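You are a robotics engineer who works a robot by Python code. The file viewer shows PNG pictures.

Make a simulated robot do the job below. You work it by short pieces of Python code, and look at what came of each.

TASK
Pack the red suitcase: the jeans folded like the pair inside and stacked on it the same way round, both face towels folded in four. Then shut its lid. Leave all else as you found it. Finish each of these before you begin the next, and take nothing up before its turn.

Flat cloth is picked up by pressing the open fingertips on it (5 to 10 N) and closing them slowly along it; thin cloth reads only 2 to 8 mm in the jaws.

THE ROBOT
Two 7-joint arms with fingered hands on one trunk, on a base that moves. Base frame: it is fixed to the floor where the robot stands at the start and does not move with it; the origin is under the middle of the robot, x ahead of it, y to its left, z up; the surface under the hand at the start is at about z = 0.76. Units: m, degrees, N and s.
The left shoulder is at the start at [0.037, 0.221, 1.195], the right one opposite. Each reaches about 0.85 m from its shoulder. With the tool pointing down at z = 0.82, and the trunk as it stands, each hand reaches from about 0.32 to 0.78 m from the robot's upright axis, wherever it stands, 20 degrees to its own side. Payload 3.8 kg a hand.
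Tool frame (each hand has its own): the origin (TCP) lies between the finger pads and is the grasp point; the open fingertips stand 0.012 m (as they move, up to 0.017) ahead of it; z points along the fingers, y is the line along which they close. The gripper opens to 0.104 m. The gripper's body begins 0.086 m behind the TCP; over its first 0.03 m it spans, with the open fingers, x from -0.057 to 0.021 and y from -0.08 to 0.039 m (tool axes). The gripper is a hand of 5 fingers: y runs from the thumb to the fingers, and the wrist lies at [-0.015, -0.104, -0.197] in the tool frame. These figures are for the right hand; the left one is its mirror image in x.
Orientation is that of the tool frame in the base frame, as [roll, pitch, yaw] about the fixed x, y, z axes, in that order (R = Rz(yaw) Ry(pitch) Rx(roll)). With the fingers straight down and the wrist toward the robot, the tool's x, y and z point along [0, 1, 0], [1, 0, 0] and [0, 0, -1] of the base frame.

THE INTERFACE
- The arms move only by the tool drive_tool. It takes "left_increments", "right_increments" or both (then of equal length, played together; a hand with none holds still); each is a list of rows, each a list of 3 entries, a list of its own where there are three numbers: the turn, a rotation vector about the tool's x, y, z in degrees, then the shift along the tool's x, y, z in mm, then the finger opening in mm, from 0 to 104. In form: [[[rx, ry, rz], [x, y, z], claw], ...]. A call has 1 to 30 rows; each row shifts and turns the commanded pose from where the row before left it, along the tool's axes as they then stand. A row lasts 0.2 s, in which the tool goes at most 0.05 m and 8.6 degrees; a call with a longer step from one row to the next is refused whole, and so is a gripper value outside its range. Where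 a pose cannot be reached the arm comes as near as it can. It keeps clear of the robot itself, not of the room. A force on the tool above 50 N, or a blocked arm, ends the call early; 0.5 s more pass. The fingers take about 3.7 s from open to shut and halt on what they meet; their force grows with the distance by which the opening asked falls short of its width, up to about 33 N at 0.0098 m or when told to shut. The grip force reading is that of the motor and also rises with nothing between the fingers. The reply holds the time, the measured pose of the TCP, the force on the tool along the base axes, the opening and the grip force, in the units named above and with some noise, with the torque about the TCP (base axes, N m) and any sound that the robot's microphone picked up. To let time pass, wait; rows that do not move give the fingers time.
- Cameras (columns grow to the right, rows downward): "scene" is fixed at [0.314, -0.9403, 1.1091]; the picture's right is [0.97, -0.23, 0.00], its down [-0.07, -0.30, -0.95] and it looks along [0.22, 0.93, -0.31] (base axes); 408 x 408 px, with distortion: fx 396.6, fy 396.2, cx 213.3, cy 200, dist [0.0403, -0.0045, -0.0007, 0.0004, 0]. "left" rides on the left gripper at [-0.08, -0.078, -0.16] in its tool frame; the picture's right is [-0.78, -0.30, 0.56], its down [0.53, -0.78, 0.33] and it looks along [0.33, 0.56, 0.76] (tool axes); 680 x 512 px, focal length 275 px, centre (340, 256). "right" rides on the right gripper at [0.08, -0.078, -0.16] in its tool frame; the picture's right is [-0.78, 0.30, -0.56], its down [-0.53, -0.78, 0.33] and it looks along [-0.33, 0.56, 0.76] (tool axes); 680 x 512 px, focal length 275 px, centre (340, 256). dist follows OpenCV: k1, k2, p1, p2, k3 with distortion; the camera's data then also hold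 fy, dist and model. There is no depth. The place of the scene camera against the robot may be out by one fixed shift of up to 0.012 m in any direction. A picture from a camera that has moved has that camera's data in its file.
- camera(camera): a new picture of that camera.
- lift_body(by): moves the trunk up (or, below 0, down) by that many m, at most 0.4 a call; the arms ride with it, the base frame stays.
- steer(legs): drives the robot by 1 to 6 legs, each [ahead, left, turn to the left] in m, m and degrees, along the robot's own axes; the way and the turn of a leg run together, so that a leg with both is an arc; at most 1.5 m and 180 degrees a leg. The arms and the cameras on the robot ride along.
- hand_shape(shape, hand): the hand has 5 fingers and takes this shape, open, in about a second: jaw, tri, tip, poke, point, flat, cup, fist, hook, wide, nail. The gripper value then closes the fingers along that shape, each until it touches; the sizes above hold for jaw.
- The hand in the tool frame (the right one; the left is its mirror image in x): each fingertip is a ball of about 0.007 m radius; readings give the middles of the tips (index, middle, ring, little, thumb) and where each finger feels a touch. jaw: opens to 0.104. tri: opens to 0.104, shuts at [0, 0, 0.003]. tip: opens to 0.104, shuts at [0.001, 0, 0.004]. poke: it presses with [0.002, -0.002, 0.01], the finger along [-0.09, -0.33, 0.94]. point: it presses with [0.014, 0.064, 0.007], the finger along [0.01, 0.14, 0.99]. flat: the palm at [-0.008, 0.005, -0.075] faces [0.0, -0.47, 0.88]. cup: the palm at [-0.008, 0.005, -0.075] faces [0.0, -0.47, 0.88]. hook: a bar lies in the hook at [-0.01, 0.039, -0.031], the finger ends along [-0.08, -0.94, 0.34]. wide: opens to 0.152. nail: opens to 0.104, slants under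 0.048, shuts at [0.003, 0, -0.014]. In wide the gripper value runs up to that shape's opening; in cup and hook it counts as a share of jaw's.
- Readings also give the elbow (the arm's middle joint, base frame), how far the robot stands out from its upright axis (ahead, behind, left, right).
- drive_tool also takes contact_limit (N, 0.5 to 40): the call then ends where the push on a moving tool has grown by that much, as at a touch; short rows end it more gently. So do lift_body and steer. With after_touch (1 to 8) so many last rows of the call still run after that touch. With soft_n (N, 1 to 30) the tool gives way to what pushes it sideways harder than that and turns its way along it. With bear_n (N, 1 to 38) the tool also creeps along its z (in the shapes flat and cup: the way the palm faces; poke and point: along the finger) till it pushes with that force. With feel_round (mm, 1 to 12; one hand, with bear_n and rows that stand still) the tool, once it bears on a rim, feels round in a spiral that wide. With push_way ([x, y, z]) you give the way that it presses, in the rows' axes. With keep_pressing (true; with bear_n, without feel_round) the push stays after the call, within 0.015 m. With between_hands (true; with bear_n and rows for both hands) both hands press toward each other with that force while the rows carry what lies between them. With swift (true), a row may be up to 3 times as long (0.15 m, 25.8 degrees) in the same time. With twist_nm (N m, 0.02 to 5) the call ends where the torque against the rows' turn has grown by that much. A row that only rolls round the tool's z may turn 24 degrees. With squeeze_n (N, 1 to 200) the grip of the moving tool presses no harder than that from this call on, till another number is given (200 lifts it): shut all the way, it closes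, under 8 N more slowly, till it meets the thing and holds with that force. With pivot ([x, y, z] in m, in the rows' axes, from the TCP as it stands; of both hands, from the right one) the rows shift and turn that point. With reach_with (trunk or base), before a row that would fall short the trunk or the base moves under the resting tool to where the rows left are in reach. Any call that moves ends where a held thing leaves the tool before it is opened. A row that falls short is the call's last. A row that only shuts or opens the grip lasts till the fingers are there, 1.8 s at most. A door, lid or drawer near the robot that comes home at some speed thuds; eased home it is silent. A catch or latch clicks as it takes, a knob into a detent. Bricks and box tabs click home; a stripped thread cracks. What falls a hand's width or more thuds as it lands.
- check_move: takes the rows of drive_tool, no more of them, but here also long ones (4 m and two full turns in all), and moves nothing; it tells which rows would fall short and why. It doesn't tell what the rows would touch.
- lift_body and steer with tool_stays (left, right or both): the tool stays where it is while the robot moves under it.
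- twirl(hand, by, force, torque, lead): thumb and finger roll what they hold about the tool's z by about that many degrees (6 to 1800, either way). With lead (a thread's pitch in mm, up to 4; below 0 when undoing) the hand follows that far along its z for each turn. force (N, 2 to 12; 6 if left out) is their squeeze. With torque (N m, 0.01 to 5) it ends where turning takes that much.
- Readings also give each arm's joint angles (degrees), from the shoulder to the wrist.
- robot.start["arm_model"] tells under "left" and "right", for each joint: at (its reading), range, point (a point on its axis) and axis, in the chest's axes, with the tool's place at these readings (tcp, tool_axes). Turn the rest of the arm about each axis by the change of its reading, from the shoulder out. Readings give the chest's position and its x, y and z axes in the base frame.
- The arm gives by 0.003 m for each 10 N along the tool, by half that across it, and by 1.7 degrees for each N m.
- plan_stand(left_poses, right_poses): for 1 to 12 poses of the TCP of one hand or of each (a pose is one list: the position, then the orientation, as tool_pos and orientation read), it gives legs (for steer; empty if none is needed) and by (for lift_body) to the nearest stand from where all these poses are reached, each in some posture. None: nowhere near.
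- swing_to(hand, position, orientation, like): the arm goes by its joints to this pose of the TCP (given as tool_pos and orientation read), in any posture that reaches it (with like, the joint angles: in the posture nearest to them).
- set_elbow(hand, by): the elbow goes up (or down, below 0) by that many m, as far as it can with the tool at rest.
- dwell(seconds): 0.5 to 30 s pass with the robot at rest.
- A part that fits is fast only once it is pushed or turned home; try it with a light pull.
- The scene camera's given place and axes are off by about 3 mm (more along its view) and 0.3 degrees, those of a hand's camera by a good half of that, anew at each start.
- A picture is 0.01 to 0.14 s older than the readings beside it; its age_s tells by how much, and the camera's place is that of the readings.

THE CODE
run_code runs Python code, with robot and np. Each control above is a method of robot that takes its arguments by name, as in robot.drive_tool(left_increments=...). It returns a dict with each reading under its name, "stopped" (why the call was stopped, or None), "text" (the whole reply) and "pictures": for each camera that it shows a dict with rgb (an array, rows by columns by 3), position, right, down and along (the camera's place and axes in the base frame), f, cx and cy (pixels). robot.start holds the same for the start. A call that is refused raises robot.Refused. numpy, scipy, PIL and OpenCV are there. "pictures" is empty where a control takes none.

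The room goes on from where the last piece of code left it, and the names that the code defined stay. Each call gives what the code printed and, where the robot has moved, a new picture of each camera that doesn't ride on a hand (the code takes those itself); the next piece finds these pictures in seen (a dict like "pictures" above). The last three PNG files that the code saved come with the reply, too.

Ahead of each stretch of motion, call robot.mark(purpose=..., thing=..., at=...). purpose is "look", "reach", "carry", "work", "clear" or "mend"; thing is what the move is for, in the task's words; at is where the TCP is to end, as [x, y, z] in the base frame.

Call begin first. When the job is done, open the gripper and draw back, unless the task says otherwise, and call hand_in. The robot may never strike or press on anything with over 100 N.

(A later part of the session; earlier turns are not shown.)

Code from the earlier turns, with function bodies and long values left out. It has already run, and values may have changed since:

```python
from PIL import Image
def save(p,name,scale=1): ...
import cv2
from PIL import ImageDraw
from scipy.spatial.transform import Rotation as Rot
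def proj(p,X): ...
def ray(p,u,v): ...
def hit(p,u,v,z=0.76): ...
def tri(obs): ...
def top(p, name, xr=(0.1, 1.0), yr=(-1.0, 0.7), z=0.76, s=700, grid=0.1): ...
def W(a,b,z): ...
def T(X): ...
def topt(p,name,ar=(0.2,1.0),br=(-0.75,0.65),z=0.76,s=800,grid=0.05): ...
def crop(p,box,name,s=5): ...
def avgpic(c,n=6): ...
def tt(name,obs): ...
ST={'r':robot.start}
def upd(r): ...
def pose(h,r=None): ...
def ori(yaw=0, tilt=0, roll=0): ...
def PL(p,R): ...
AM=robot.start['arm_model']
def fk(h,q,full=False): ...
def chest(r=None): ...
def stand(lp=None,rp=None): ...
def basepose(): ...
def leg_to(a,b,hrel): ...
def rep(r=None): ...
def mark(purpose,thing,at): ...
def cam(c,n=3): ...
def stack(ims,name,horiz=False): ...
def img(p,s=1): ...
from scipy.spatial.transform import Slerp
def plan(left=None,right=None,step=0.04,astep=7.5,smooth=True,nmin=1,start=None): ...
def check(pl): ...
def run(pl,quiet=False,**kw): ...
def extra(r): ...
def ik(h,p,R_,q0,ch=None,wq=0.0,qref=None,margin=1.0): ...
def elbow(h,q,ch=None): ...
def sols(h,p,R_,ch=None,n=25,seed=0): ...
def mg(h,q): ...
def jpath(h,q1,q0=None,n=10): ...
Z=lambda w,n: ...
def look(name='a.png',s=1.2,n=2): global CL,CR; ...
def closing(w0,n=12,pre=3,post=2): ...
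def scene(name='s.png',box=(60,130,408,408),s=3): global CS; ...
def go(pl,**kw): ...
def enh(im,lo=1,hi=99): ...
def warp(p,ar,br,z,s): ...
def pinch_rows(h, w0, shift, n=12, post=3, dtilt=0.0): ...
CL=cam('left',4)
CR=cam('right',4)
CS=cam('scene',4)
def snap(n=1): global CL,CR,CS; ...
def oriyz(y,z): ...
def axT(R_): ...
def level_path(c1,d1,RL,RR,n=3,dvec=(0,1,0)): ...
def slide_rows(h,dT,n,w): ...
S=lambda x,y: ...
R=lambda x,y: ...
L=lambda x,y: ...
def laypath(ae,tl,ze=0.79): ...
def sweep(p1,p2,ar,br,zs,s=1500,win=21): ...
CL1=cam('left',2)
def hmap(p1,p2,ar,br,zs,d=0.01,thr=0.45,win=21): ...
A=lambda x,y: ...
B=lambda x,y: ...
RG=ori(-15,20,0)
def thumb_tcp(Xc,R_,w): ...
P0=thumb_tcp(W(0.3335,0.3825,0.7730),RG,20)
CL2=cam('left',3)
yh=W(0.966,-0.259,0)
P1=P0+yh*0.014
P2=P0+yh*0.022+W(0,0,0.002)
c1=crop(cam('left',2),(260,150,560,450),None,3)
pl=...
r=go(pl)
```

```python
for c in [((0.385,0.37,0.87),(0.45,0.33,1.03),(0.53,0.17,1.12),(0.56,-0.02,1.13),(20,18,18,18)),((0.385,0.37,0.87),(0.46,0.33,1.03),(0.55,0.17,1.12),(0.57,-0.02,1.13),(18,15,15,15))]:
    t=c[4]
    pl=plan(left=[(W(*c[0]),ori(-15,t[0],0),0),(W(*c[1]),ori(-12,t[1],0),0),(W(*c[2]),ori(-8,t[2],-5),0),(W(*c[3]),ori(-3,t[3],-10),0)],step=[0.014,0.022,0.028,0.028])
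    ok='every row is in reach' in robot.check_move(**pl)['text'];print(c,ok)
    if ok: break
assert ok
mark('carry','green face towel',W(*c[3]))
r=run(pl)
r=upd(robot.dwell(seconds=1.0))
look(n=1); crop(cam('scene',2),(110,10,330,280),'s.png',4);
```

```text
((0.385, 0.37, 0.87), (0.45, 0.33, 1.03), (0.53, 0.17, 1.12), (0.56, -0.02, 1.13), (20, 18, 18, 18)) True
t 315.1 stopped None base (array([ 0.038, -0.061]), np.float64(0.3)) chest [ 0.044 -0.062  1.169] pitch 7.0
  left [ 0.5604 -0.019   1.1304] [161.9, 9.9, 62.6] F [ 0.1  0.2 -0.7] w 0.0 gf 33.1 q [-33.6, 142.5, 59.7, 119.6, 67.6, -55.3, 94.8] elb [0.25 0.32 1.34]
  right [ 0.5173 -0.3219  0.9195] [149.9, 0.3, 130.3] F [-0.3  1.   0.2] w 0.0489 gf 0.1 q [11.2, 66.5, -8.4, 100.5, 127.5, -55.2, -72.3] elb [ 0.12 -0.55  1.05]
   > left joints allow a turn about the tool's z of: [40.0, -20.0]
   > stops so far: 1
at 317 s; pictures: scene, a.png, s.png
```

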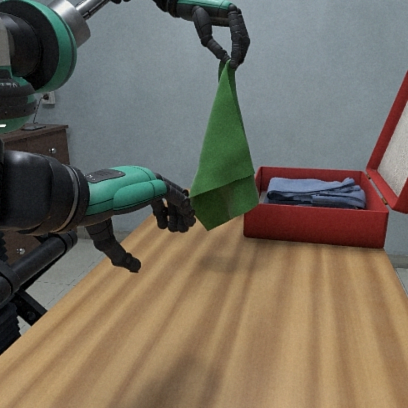

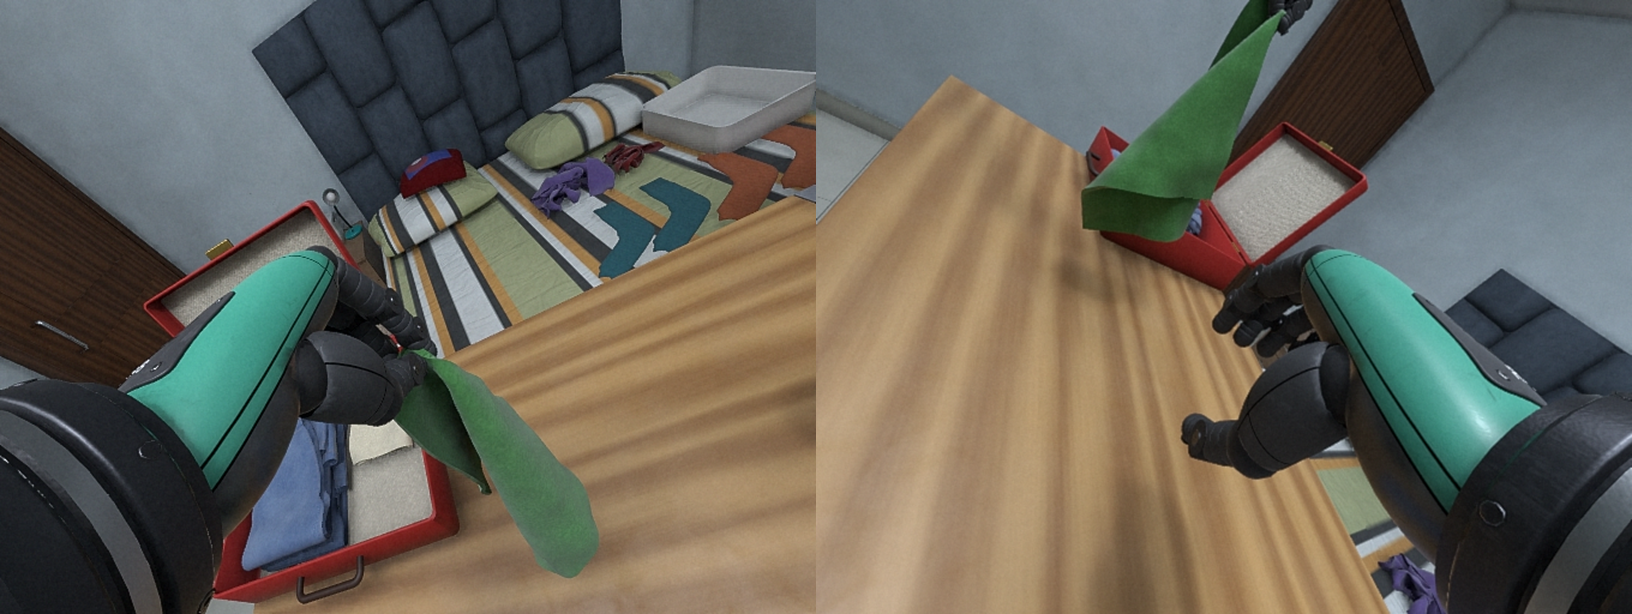

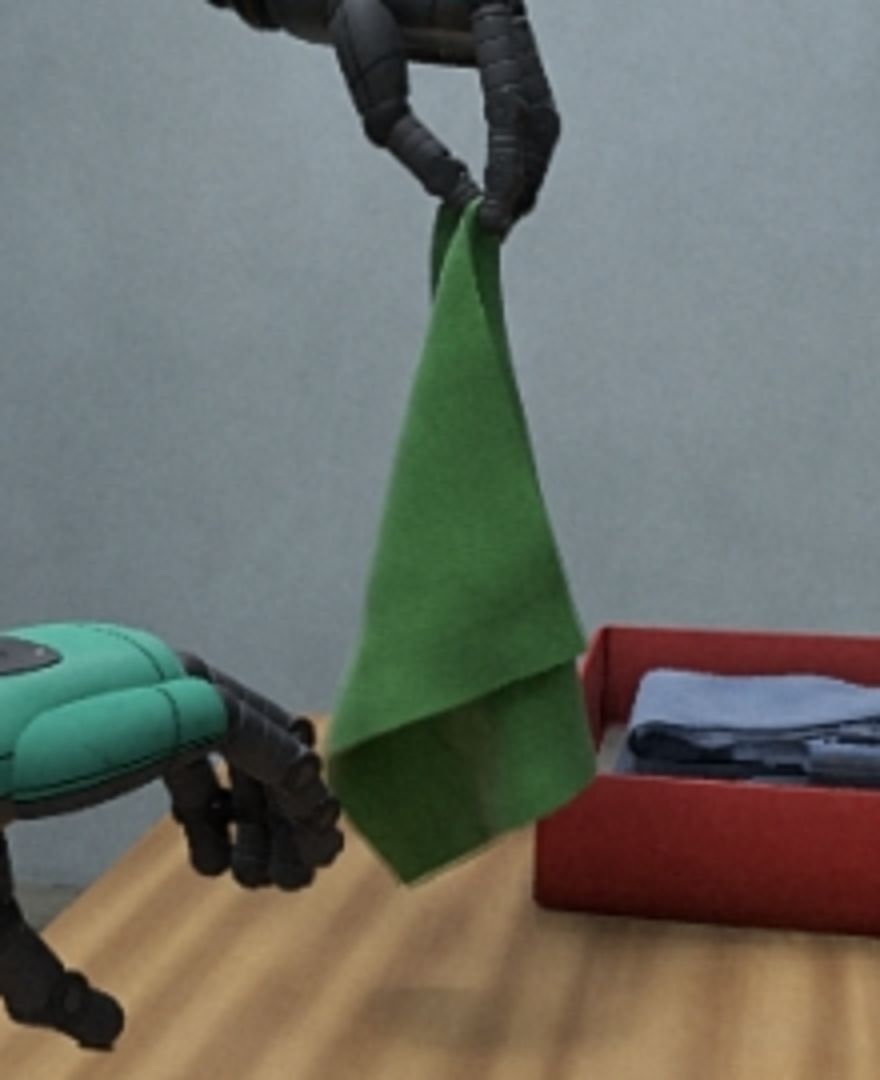

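```python
snap(3)
crop(CS,(170,40,280,245),'s.png',6)
crop(CR,(200,0,420,220),'b.png',5)
crop(CL,(300,260,530,500),'a.png',4);
```

```text
at 321 s; pictures: s.png, b.png, a.png
```

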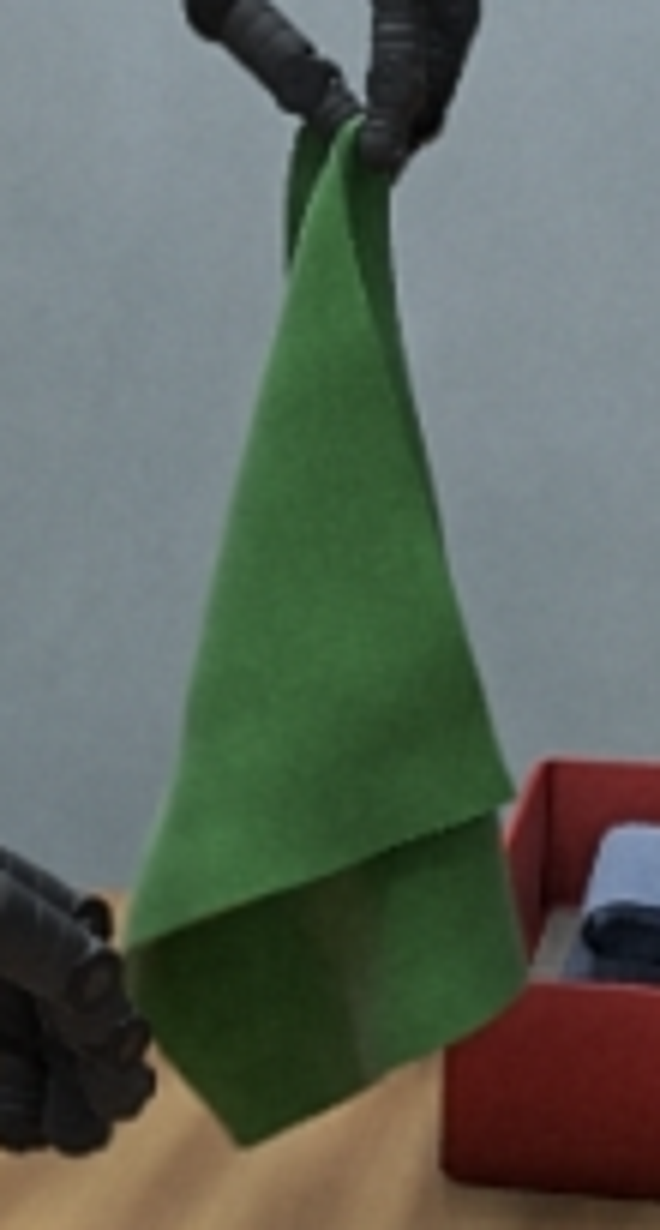

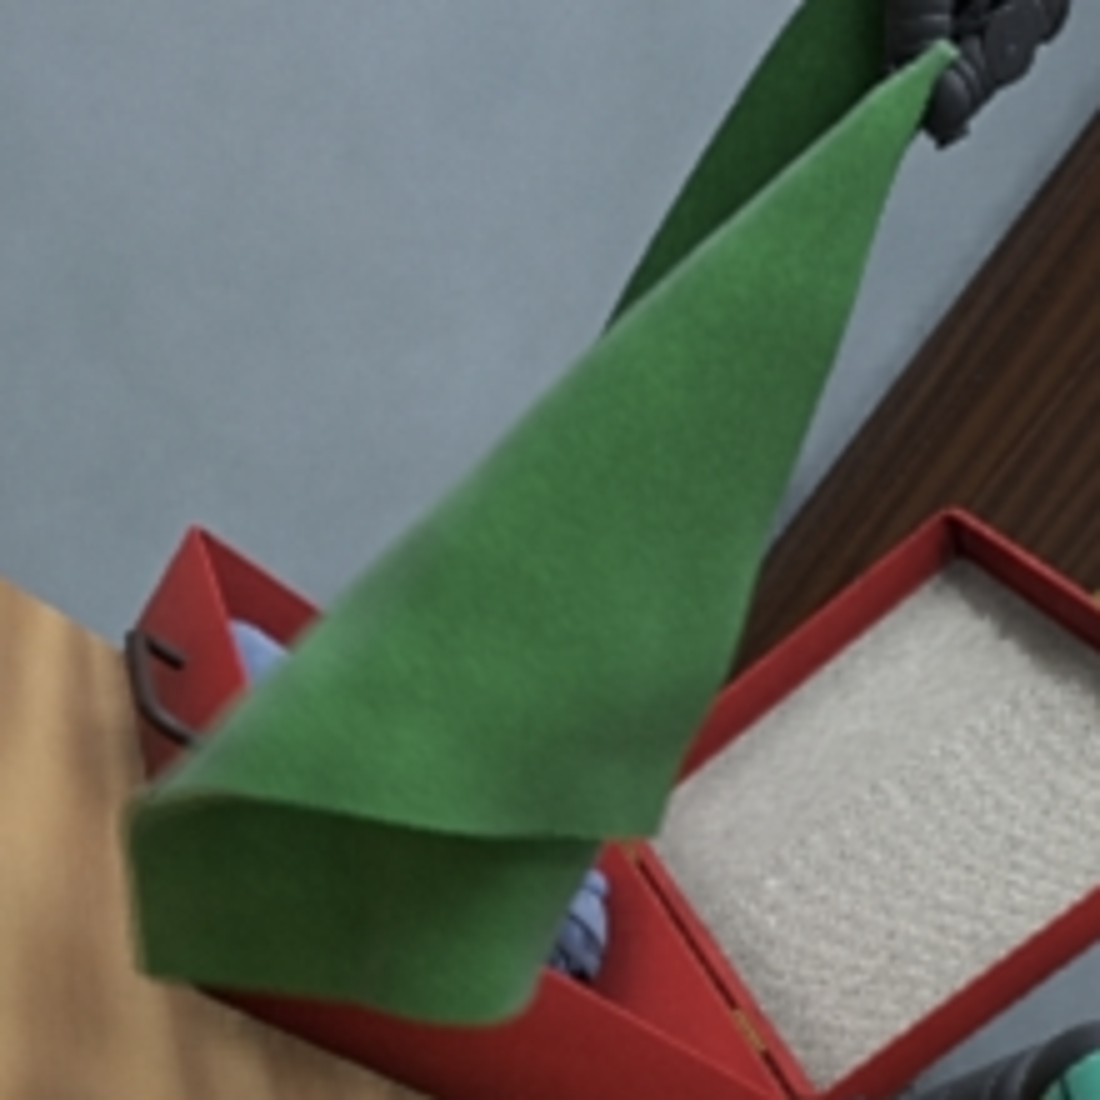

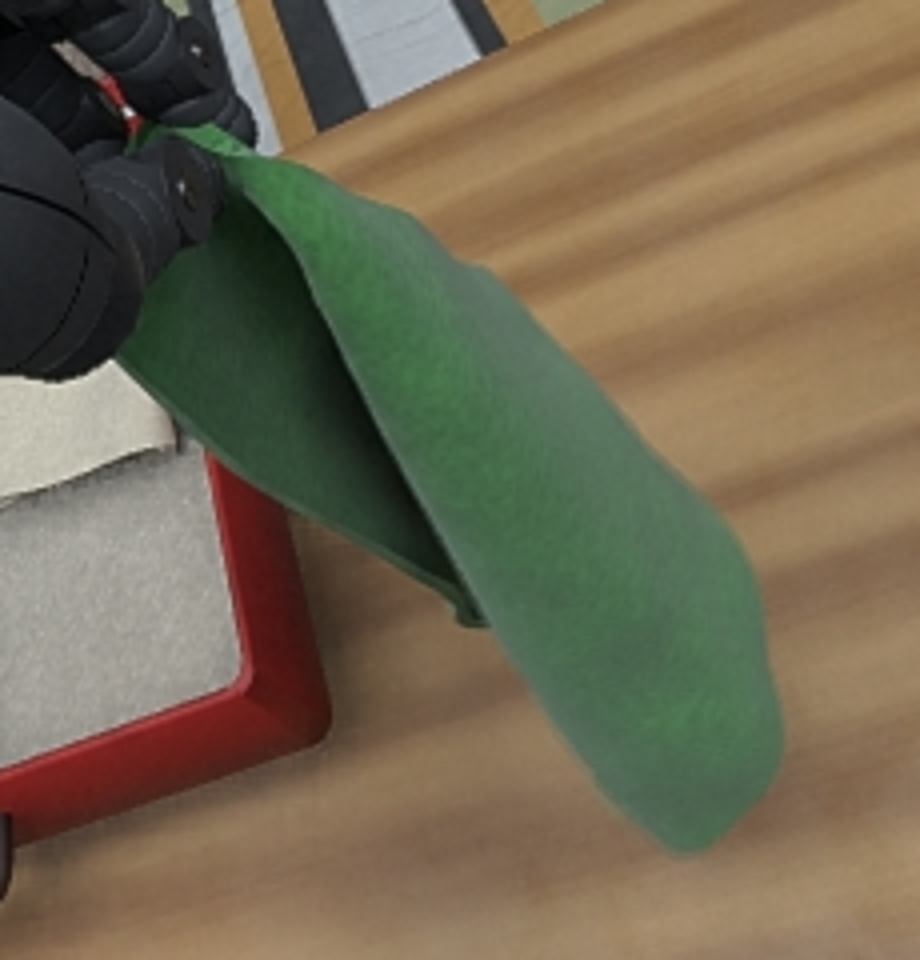

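```python
S=lambda x,y:(CS,170+x/6,40+y/6); R=lambda x,y:(CR,200+x/5,y/5); L=lambda x,y:(CL,300+x/4,260+y/4)
H=tt('H',[S(513,797),R(657,835)])
print('H in left cam',(proj(CL,H)-[300,260])*4)
tt('bottom',[S(245,1147),R(145,975)])
tt('side',[S(130,948),R(150,800)])
tt('far fold bottom',[S(520,990),R(520,1012)])
def epi(o1,p2,pts,f):
    # point on ray o1 whose picture in p2 lies on the polyline pts
    p1,u,v=o1;d=ray(p1,u,v);best=None
    P=np.array([f(*q)[1:] for q in pts]);PP=np.concatenate([np.linspace(P[i],P[i+1],50) for i in range(len(P)-1)])
    for t in np.arange(0.2,1.0,0.001):
        X=p1['position']+d*t;e=np.min(np.linalg.norm(PP-proj(p2,X),axis=1))
        if best is None or e<best[0]: best=(e,X)
    return np.round(T(best[1]),3),round(best[0],1)
Nedge=[(657,835),(700,725),(760,570),(830,370),(890,180),(940,60)]
for q in [(487,715),(450,590),(400,420),(362,270)]: print('N',epi(S(*q),CR,Nedge,R))
Bedge=[(657,835),(560,838),(450,833),(330,810),(220,793),(150,800)]
for q in [(440,825),(380,852),(300,885),(200,920)]: print('B',epi(S(*q),CR,Bedge,R))
ims=[]
for i in range(5):
    c=cam('right',1);ims.append(crop(c,(280,120,360,210),None,4))
stack(ims,'b.png',True);
```

```text
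H [ 0.618 -0.054  0.943] [array([-0.,  0.]), array([ 0., -0.])]
H in left cam [530.21496294 324.11562606]
bottom [ 0.529 -0.008  0.805] [array([-0.3,  1. ]), array([ 0.7, -1. ])]
side [ 0.496 -0.033  0.875] [array([-0.7,  3.9]), array([ 2.8, -4.6])]
far fold bottom [ 0.621 -0.049  0.875] [array([-0.6,  3.7]), array([ 2.2, -3.4])]
N (array([ 0.61 , -0.055,  0.966]), np.float64(0.1))
N (array([ 0.598, -0.053,  1.002]), np.float64(0.1))
N (array([ 0.582, -0.051,  1.048]), np.float64(0.1))
N (array([ 0.57 , -0.043,  1.088]), np.float64(0.3))
B (array([ 0.598, -0.064,  0.936]), np.float64(0.1))
B (array([ 0.582, -0.069,  0.928]), np.float64(0.1))
B (array([ 0.559, -0.074,  0.918]), np.float64(0.2))
B (array([ 0.529, -0.073,  0.906]), np.float64(0.1))
at 322 s; pictures: b.png
```

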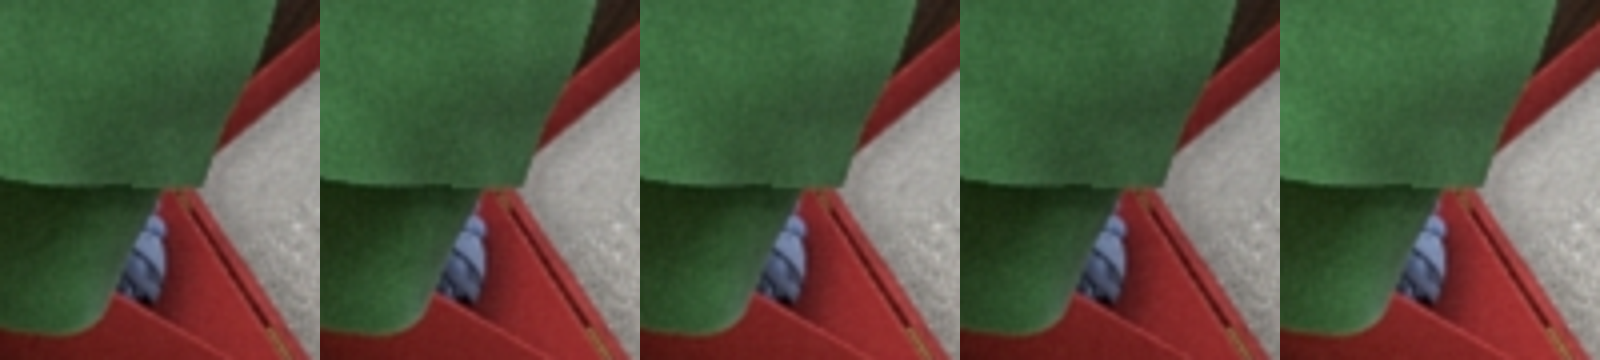

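```python
print('fold',epi(S(499,840),CR,[(600,845),(560,930),(520,1012)],R),epi(S(510,920),CR,[(600,845),(560,930),(520,1012)],R))
pL,RL=pose('left')
Rz=lambda d:Rot.from_euler('z',d,degrees=True)
for d in (-60,-75,-90):
    print(d,robot.check_move(**plan(left=[(W(0.565,-0.02,1.13),Rz(d)*RL,0)],astep=5))['text'].split('\n')[0][:200])
for q in sols('left',W(0.565,-0.02,1.13),Rz(-85)*RL,n=14): print(np.round(q),np.round(T(elbow('left',q)),2))
qR=np.array(ST['r']['right_joint angles'])
print(AM['right']['range'])
for yw in (30,45,60,75):
    c,s=np.cos(np.radians(yw)),np.sin(np.radians(yw))
    R_=oriyz((c,s,-0.05),(-s*0.95,c*0.95,-0.3))
    q,e,ea=ik('right',W(0.53,-0.07,0.955),R_,qR);print(yw,np.round(q),round(e,1),round(ea,1),np.round(T(elbow('right',q)),2))
```

```text
fold (array([ 0.613, -0.04 ,  0.926]), np.float64(0.1)) (array([ 0.617, -0.044,  0.902]), np.float64(0.2))
-60 every row is in reach
-75 every row is in reach
-90 every row is in reach
[  71.    6.  -10.   74.   78. -110.  -35.] [0.25 0.32 1.06]
[ 75.  17. -27.  74.  94. -98. -34.] [0.22 0.36 1.08]
[ 81.  26. -41.  74. -73.  90. 144.] [0.21 0.39 1.11]
[102.  36. -78.  74. -44.  74. 134.] [0.17 0.42 1.19]
[-59. 144.  72.  74. -20.  67. 122.] [0.16 0.41 1.26]
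[-54. 146.  64.  74. -13.  66. 118.] [0.16 0.4  1.28]
[ 136.   27. -135.   74.    7.   65.  107.] [0.16 0.38 1.32]
[ 141.   23. -144.   74. -163.  -66.  -79.] [0.16 0.36 1.34]
[ 141.   22. -146.   74. -161.  -67.  -80.] [0.16 0.35 1.34]
[[-66.0, 170.0], [-23.0, 147.0], [-147.0, 147.0], [2.0, 144.0], [-164.0, 164.0], [-115.0, 115.0], [-172.0, 172.0]]
30 [ 44.  38. -42.  91. 115. -53.  13.] 0.0 0.0 [ 0.41 -0.31  0.98]
45 [ 53.  30. -46.  74. 121. -71.   2.] 0.0 0.0 [ 0.43 -0.25  1.  ]
60 [ 61.  18. -44.  53. 118. -92.  -7.] 0.0 0.0 [ 0.44 -0.18  1.01]
75 [  80.    0.  -65.   11.  131. -110.  -29.] 1.6 0.6 [ 0.44 -0.08  1.09]
at 322 s; pictures: scene
```

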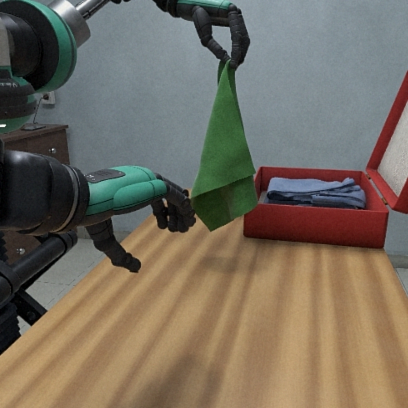

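```python
def RRg(yw,el=-0.28,ye=-0.08):
    c,s=np.cos(np.radians(yw)),np.sin(np.radians(yw));k=np.sqrt(1-el*el)
    return oriyz((c,s,ye),(-s*k,c*k,el))
pR,RR=pose('right');RRt=RRg(38)
sl=Slerp([0,1],Rot.concatenate([RR,RRt]))
ss=[0.04,0.16,0.36,0.64,0.84,0.96,1.0]
pl=plan(left=[(pL+W(0.005,0,0)*s,Rz(-85*s)*RL,0) for s in ss],right=[(pR+(W(0.58,-0.145,0.978)-pR)*s,sl(s),49-19*s) for s in ss],step=0.03,astep=6,nmin=3)
mark('reach','green face towel',W(0.58,-0.145,0.978))
r=go(pl)
assert r is not None
r=upd(robot.dwell(seconds=1.5))
look(n=1); crop(cam('scene',1),(110,10,330,280),'s.png',4);
```

```text
t 326.9 stopped None base (array([ 0.038, -0.061]), np.float64(0.3)) chest [ 0.044 -0.063  1.169] pitch 7.0
  left [ 0.5661 -0.0191  1.1299] [161.6, 10.2, -22.3] F [-0.1 -0.2 -0.4] w 0.0 gf 33.2 q [-66.9, 142.9, 84.4, 73.7, 150.3, -69.0, -52.5] elb [0.32 0.31 1.23]
  right [ 0.5804 -0.1445  0.9782] [-165.0, -73.2, 88.1] F [0.5 2.4 0.9] w 0.0307 gf 0.0 q [57.2, 34.2, -42.2, 65.5, 124.3, -75.4, 2.6] elb [ 0.29 -0.43  1.02]
   > left joints allow a turn about the tool's z of: [10.0, -100.0]
   > right joints allow a turn about the tool's z of: [110.0, -50.0]
   > stops so far: 1
at 329 s; pictures: scene, a.png, s.png
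```

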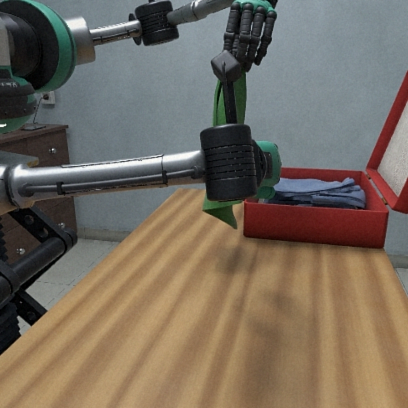

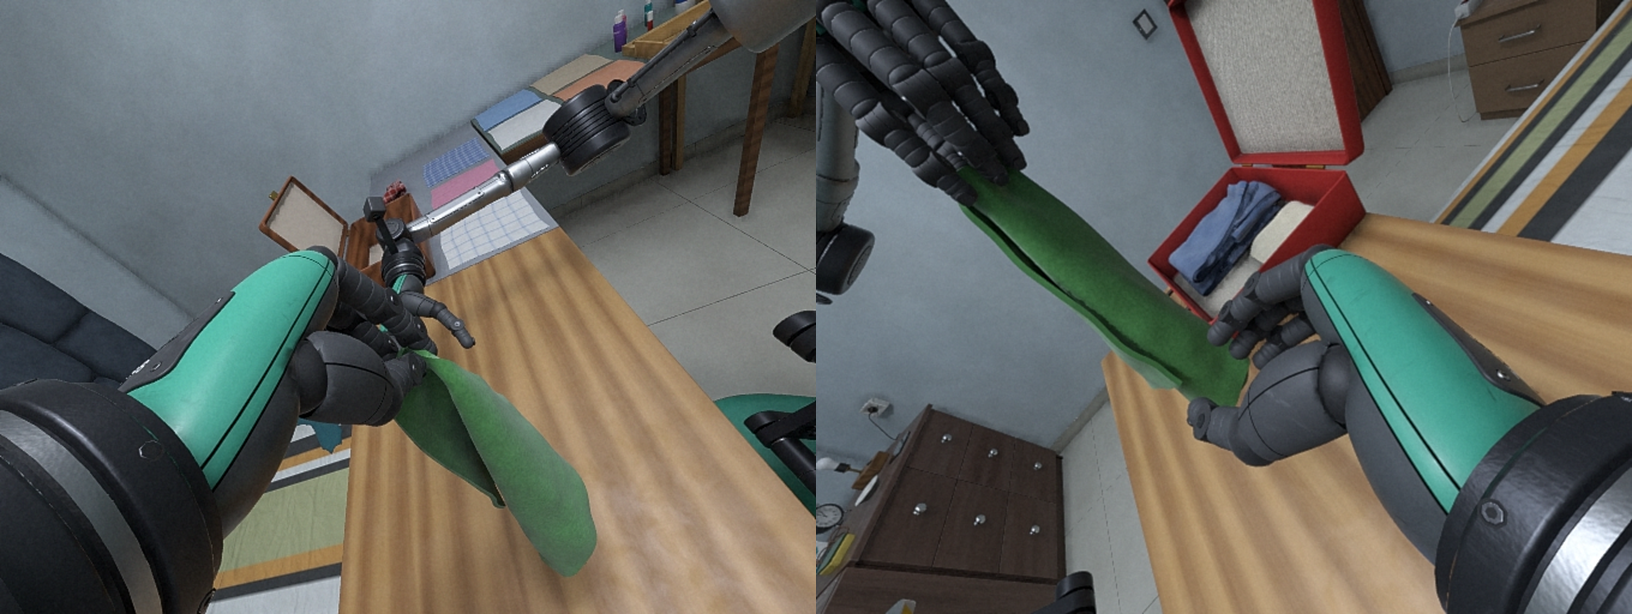

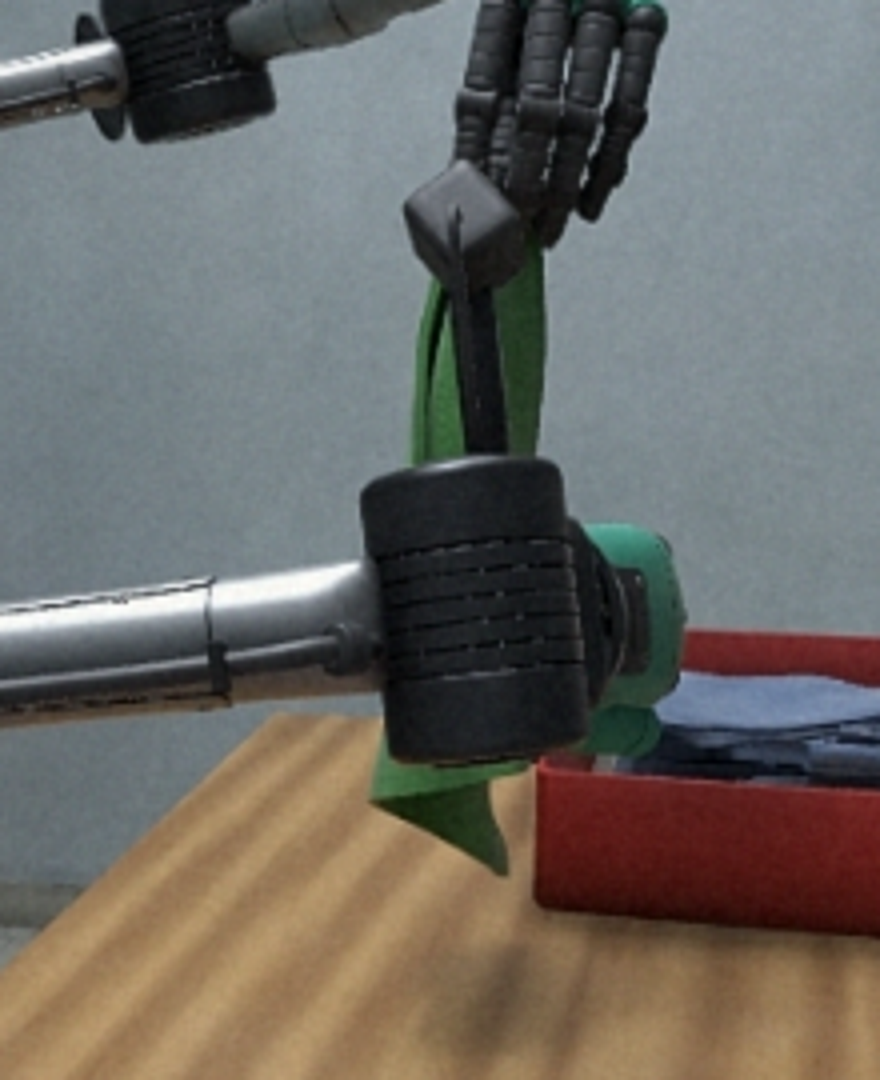

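```python
for i in range(8): snap(1)
snap(3)
pL2,RL2=pose('left')
mv=lambda X:pL2+(RL2*RL.inv()).apply(X-pL)
pts=[H,W(0.61,-0.055,0.966),W(0.598,-0.053,1.002),W(0.582,-0.051,1.048),W(0.598,-0.064,0.936),W(0.582,-0.069,0.928),W(0.559,-0.074,0.918),W(0.613,-0.04,0.926)]
im=crop(CR,(180,190,420,400),None,6);d=ImageDraw.Draw(im)
for X in pts:
    u,v=(proj(CR,mv(X))-[180,190])*6;d.ellipse([u-4,v-4,u+4,v+4],outline=(255,0,0));print(np.round(T(mv(X)),3),round(u),round(v))
im.save('b.png')
crop(CL,(300,200,530,500),'a.png',4);
```

```text
[ 0.535 -0.08   0.942] 706 808
[ 0.534 -0.072  0.966] 579 725
[ 0.535 -0.06   1.002] 385 572
[ 0.536 -0.043  1.047] 107 359
[ 0.524 -0.061  0.936] 653 812
[ 0.518 -0.046  0.928] 636 809
[ 0.51  -0.023  0.917] 616 793
[ 0.549 -0.074  0.926] 816 765
at 329 s; pictures: b.png, a.png
```

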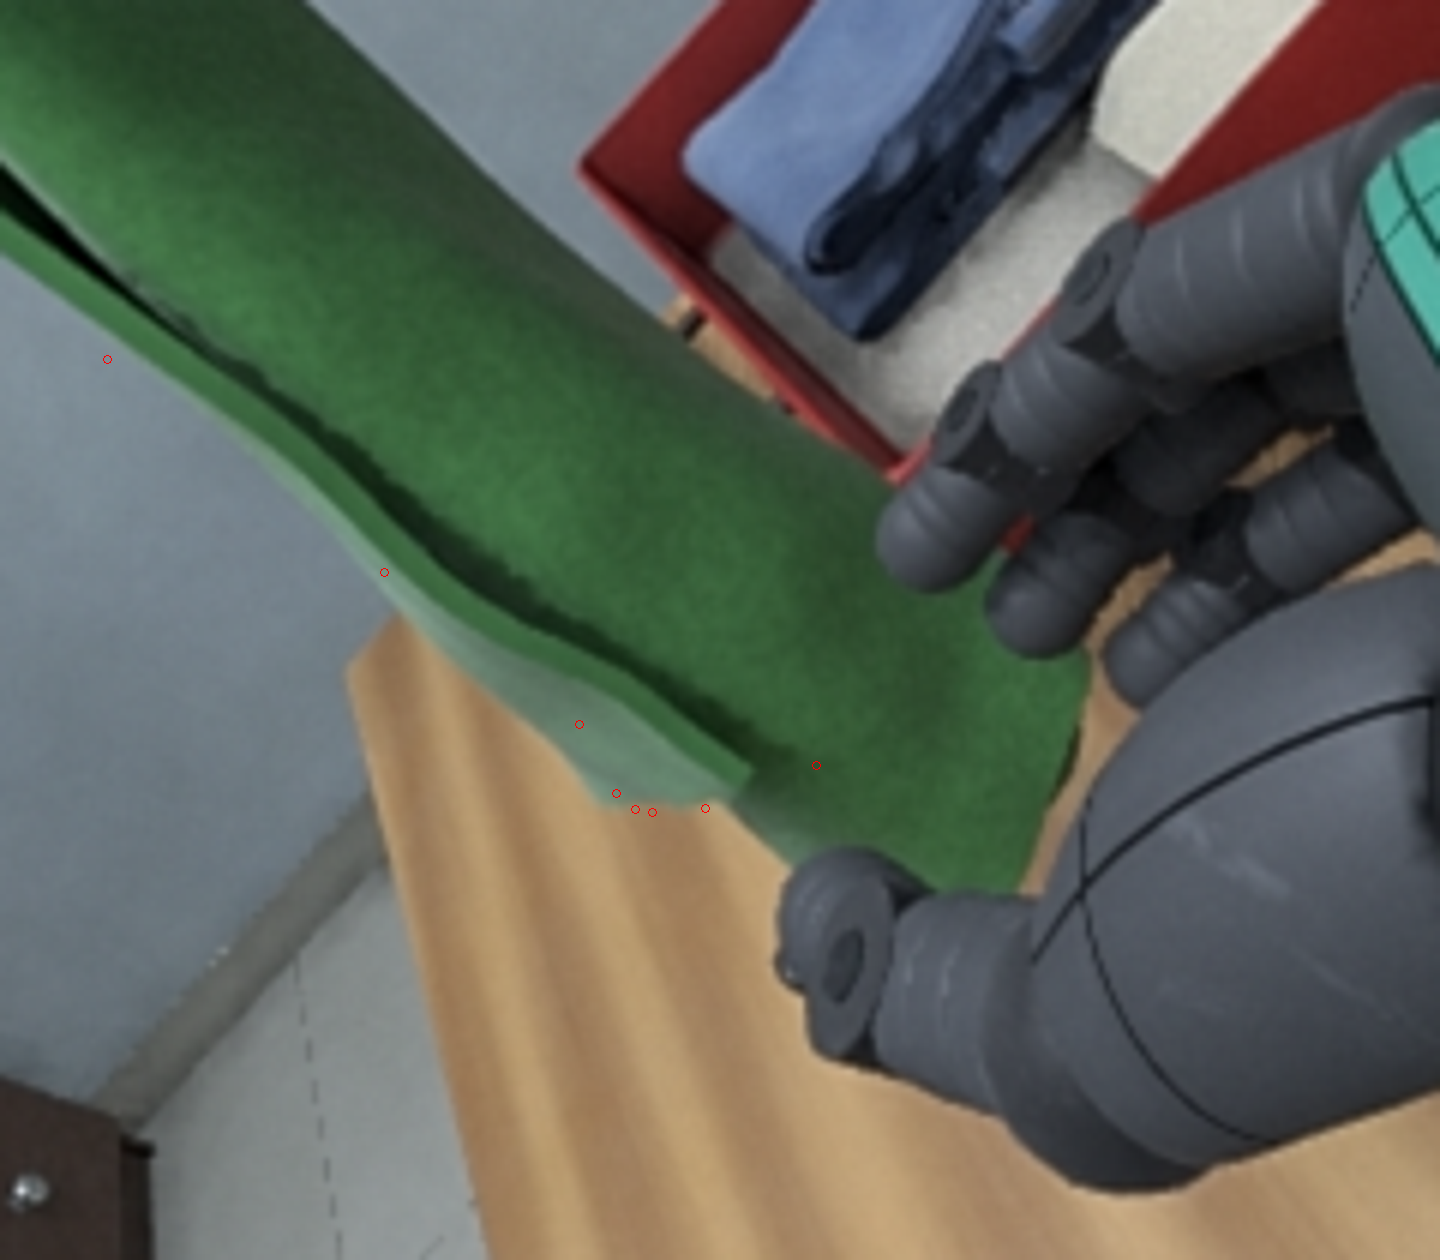

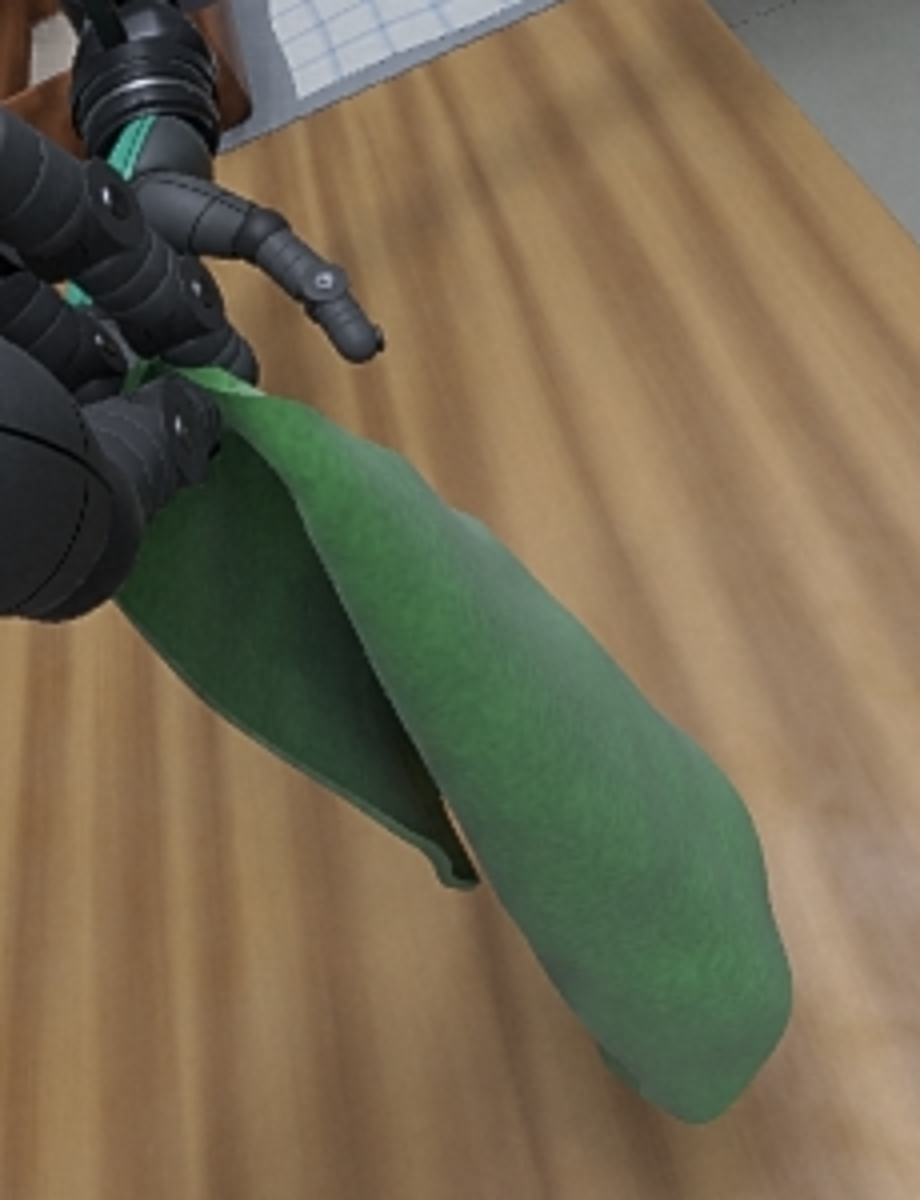

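```python
CR1=CR
o=CR['position'];d=ray(CR,180+740/6,190+785/6);Hm=mv(H);Hr=o+d*((Hm-o)@d)/(d@d);print('Hr',np.round(T(Hr),4))
RRt=RRg(42,-0.30,-0.10);xr,yr,zr=RRt.as_matrix().T
print('axes',np.round(T(xr),2),np.round(T(yr),2),np.round(T(zr),2))
# index tip (x .006,y .017,z .004 at opening 20) 0.028 before the edge, 0.010 behind the panel, 0.026 above the corner
Pt=Hr+xr*0.026+yr*0.012-zr*0.028-RRt.apply([0.006,0.017,0.004])
mark('reach','green face towel',Pt)
r=go(plan(right=[(Pt,RRt,20)],step=0.012))
assert r is not None
snap(3)
stack([crop(CR1,(190,210,400,400),None,4),crop(CR,(190,210,400,400),None,4)],'b.png',True);
```

```text
Hr [ 0.5414 -0.08    0.94  ]
axes [-0.13  0.29  0.95] [ 0.76  0.64 -0.09] [-0.64  0.71 -0.3 ]
t 330.3 stopped None base (array([ 0.038, -0.061]), np.float64(0.3)) chest [ 0.044 -0.062  1.169] pitch 7.0
  left [ 0.5657 -0.019   1.13  ] [161.6, 10.2, -22.4] F [-0.4 -0.2 -0.5] w 0.0 gf 33.0 q [-66.9, 143.0, 84.4, 73.7, 150.3, -69.0, -52.5] elb [0.32 0.31 1.23]
  right [ 0.5554 -0.1     0.969 ] [-163.8, -71.8, 90.1] F [0.8 2.1 0.9] w 0.0206 gf 0.0 q [55.4, 32.5, -44.1, 71.8, 121.3, -72.2, 5.3] elb [ 0.29 -0.42  1.01]
   > right joints allow a turn about the tool's z of: [110.0, -60.0]
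   > stops so far: 1
at 330 s; pictures: scene, b.png
```

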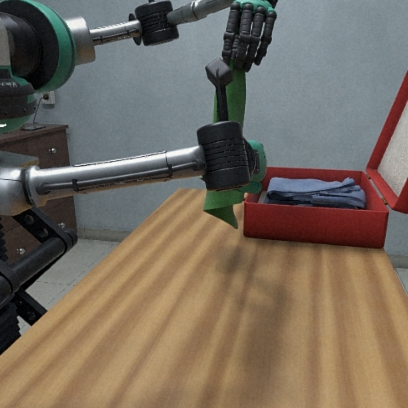

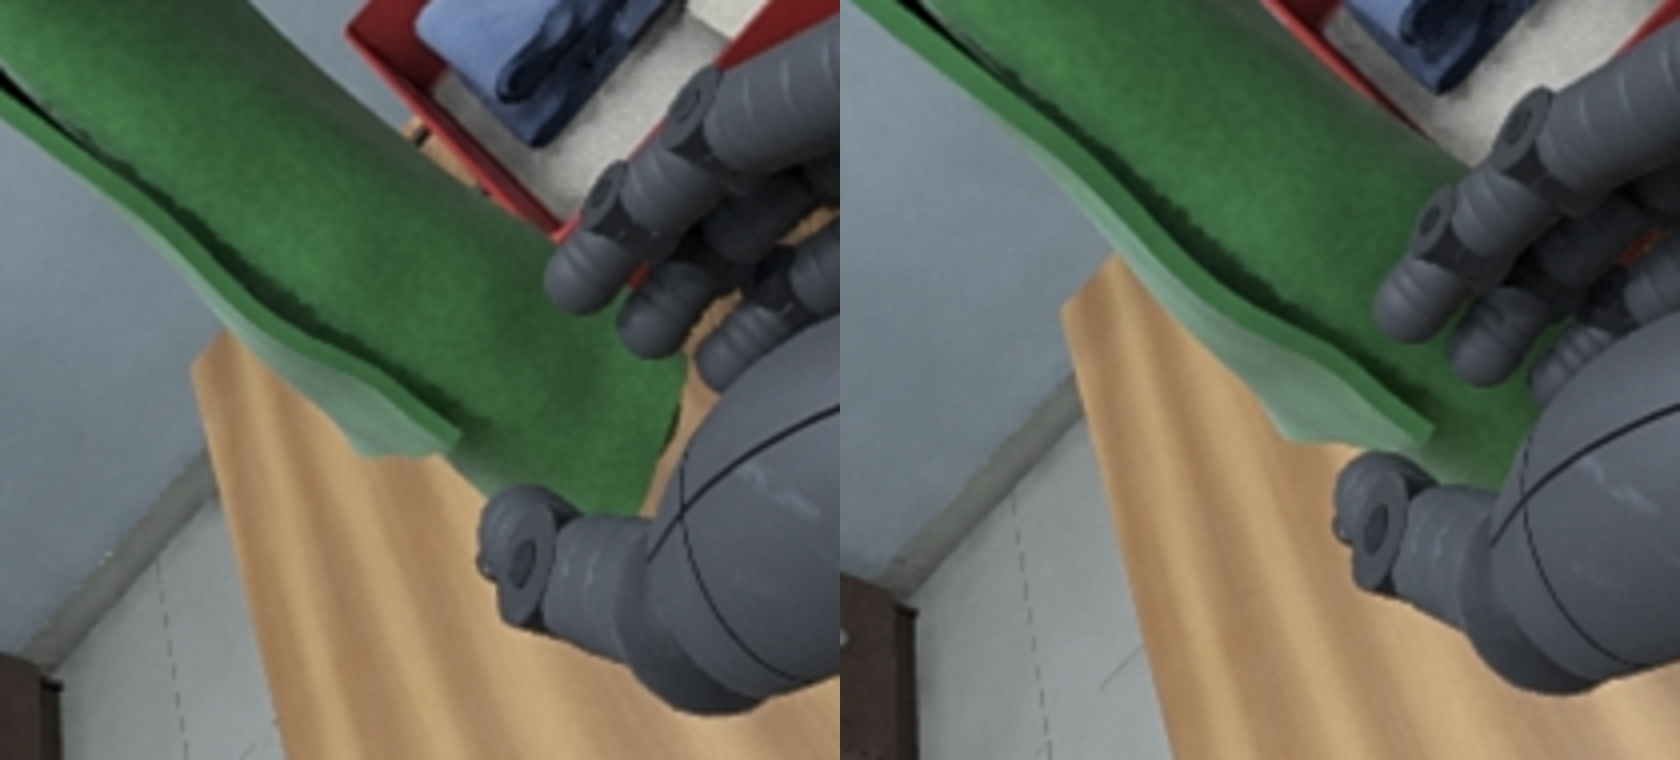

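```python
pT,RT=pose('right')
def toolview(p,xs,ys,z):
    Xg,Yg=np.meshgrid(xs,ys,indexing='ij');P=pT+RT.apply(np.stack([Xg,Yg,np.full_like(Xg,z)],-1).reshape(-1,3)).reshape(Xg.shape+(3,))
    uv=np.nan_to_num(proj(p,P),nan=-100).astype(np.float32);return cv2.remap(p['rgb'],uv[...,0],uv[...,1],cv2.INTER_CUBIC)
xs=np.arange(0.09,-0.05,-0.0005);ys=np.arange(-0.03,0.07,0.0005);zs=np.arange(0.01,0.08,0.001)
cs=[]
for z in zs:
    A=toolview(CR1,xs,ys,z)[...,1].astype(np.float32);B=toolview(CR,xs,ys,z)[...,1].astype(np.float32)
    A=cv2.GaussianBlur(A,(0,0),1)-cv2.GaussianBlur(A,(0,0),4);B=cv2.GaussianBlur(B,(0,0),1)-cv2.GaussianBlur(B,(0,0),4)
    f=lambda X:cv2.blur(X,(13,41));cs.append(f(A*B)/np.sqrt(f(A*A)*f(B*B)+1e-6))
cs=np.array(cs);D=zs[cs.argmax(0)];C=cs.max(0)
print('   y   '+' '.join('%4d'%round(y*1000) for y in ys[30::8]))
for i in range(20,len(xs)-10,20): print('x %4d '%round(xs[i]*1000)+' '.join(('%4d'%round(D[i,j]*1000) if C[i,j]>0.45 else '   .') for j in range(30,len(ys),8)))
A=lambda x,y:(CR1,190+x/4,210+y/4);B=lambda x,y:(CR,190+(x-840)/4,210+y/4)
for n,o in [('H inner',[A(462,432),B(1434,427)]),('H outer',[A(446,455),B(1418,448)])]:
    X,e=tri(o);print(n,np.round(RT.inv().apply(X-pT),4),np.round(T(X),4),e)
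stack([Image.fromarray(toolview(c,xs,ys,0.031)).resize((600,840),Image.BICUBIC) for c in (CR1,CR)],'t.png',True);
```

```text
y    -15  -11   -7   -3    1    5    9   13   17   21   25   29   33   37   41   45   49   53   57   61   65   69
x   80    .    .    .    .   10   15   23   31   10   11   18   26   33   41   10   10   10   14   14   12    .   76
x   70    .    .    .   10   10   19   28   10   12   14   21   29   36   43   51   11   10   15   17    .    .   35
x   60    .    .    .   10   10   10   10   10   10   16   23   31   38   46   11   12   17   12   17   22    .   33
x   50   14   14   10   10   23   10   10   11   11   19   26   10   40   10    .    .   10   12   16   21    .   42
x   40   10   13   19   17   26   10   10   17   13   21   29   37   45   10   10   11   12   14   18   23    .   10
x   30   10    .    .   18   27   36   15   12   18   26   33   41   49   10   10   12   12   17   20   25   29   10
x   20    .    .    .    .    .   10   14   14   21   29   49   58   51   11   12   73    .   10   13    .   30   33
x   10    .    .   25   31   37   45   14   14   22   30   39   47   55   62   69   75    .   10   16   16    .   22
x    0    .    .    .    .   10   10   15   23   24   32   39   47   55   64   72    .    .    .    .    .    .    .
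x  -10    .    .    .    .   10   10   18   25   25   32   40   48   56   64   72   79    .    .    .    .    .    .
x  -20    .    .    .    .    .   12   20   28   36   33   41   49   57   64   72   79    .    .    .    .    .    .
x  -30    .    .    .   65    .   24   26    .    .   46   54   50   56   57   73   63    .    .    .    .    .    .
x  -40    .    .    .    .   76    .    .   45   46    .    .    .    .    .    .    .    .    .    .    .   73    .
H inner [-0.0166  0.0038  0.0198] [ 0.5479 -0.0882  0.9469] [array([ 0.3, -0.7]), array([-0.4,  0.8])]
H outer [-0.0156 -0.0016  0.0214] [ 0.5426 -0.0902  0.9479] [array([ 0.5, -1.3]), array([-0.7,  1.6])]
at 330 s; pictures: t.png
```

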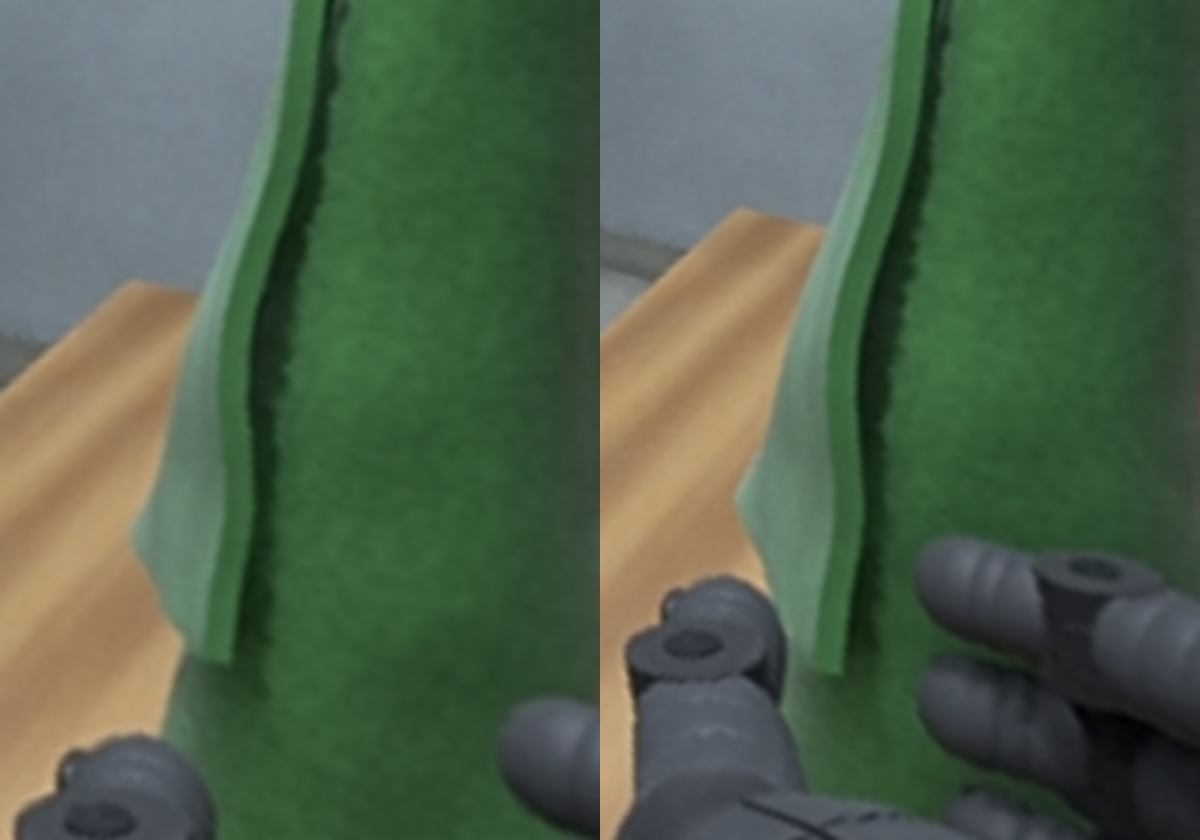

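```python
box=(330,260,470,400);s=8
im=crop(CL,box,None,s);d=ImageDraw.Draw(im)
tips=np.array(ST['r']['right_fingertips'])
def dot(X,c,r=5,t=None):
    u,v=(proj(CL,X)-box[:2])*s;d.ellipse([u-r,v-r,u+r,v+r],outline=c)
    if t: d.text((u+6,v-6),t,fill=c)
dot(pT+RT.apply(tips[4]),(255,0,0),50);dot(pT+RT.apply(tips[0]),(255,0,0),50)
o=CR['position'];dd=ray(CR,*B(1418,448)[1:])
for zt in (0.012,0.02,0.028,0.036):
    X=o+dd*((zt-RT.inv().apply(o-pT)[2])/RT.inv().apply(dd)[2]);dot(X,(255,255,0),4,'%d'%(zt*1000))
im.save('a.png')
```

```text
at 330 s; pictures: a.png
```

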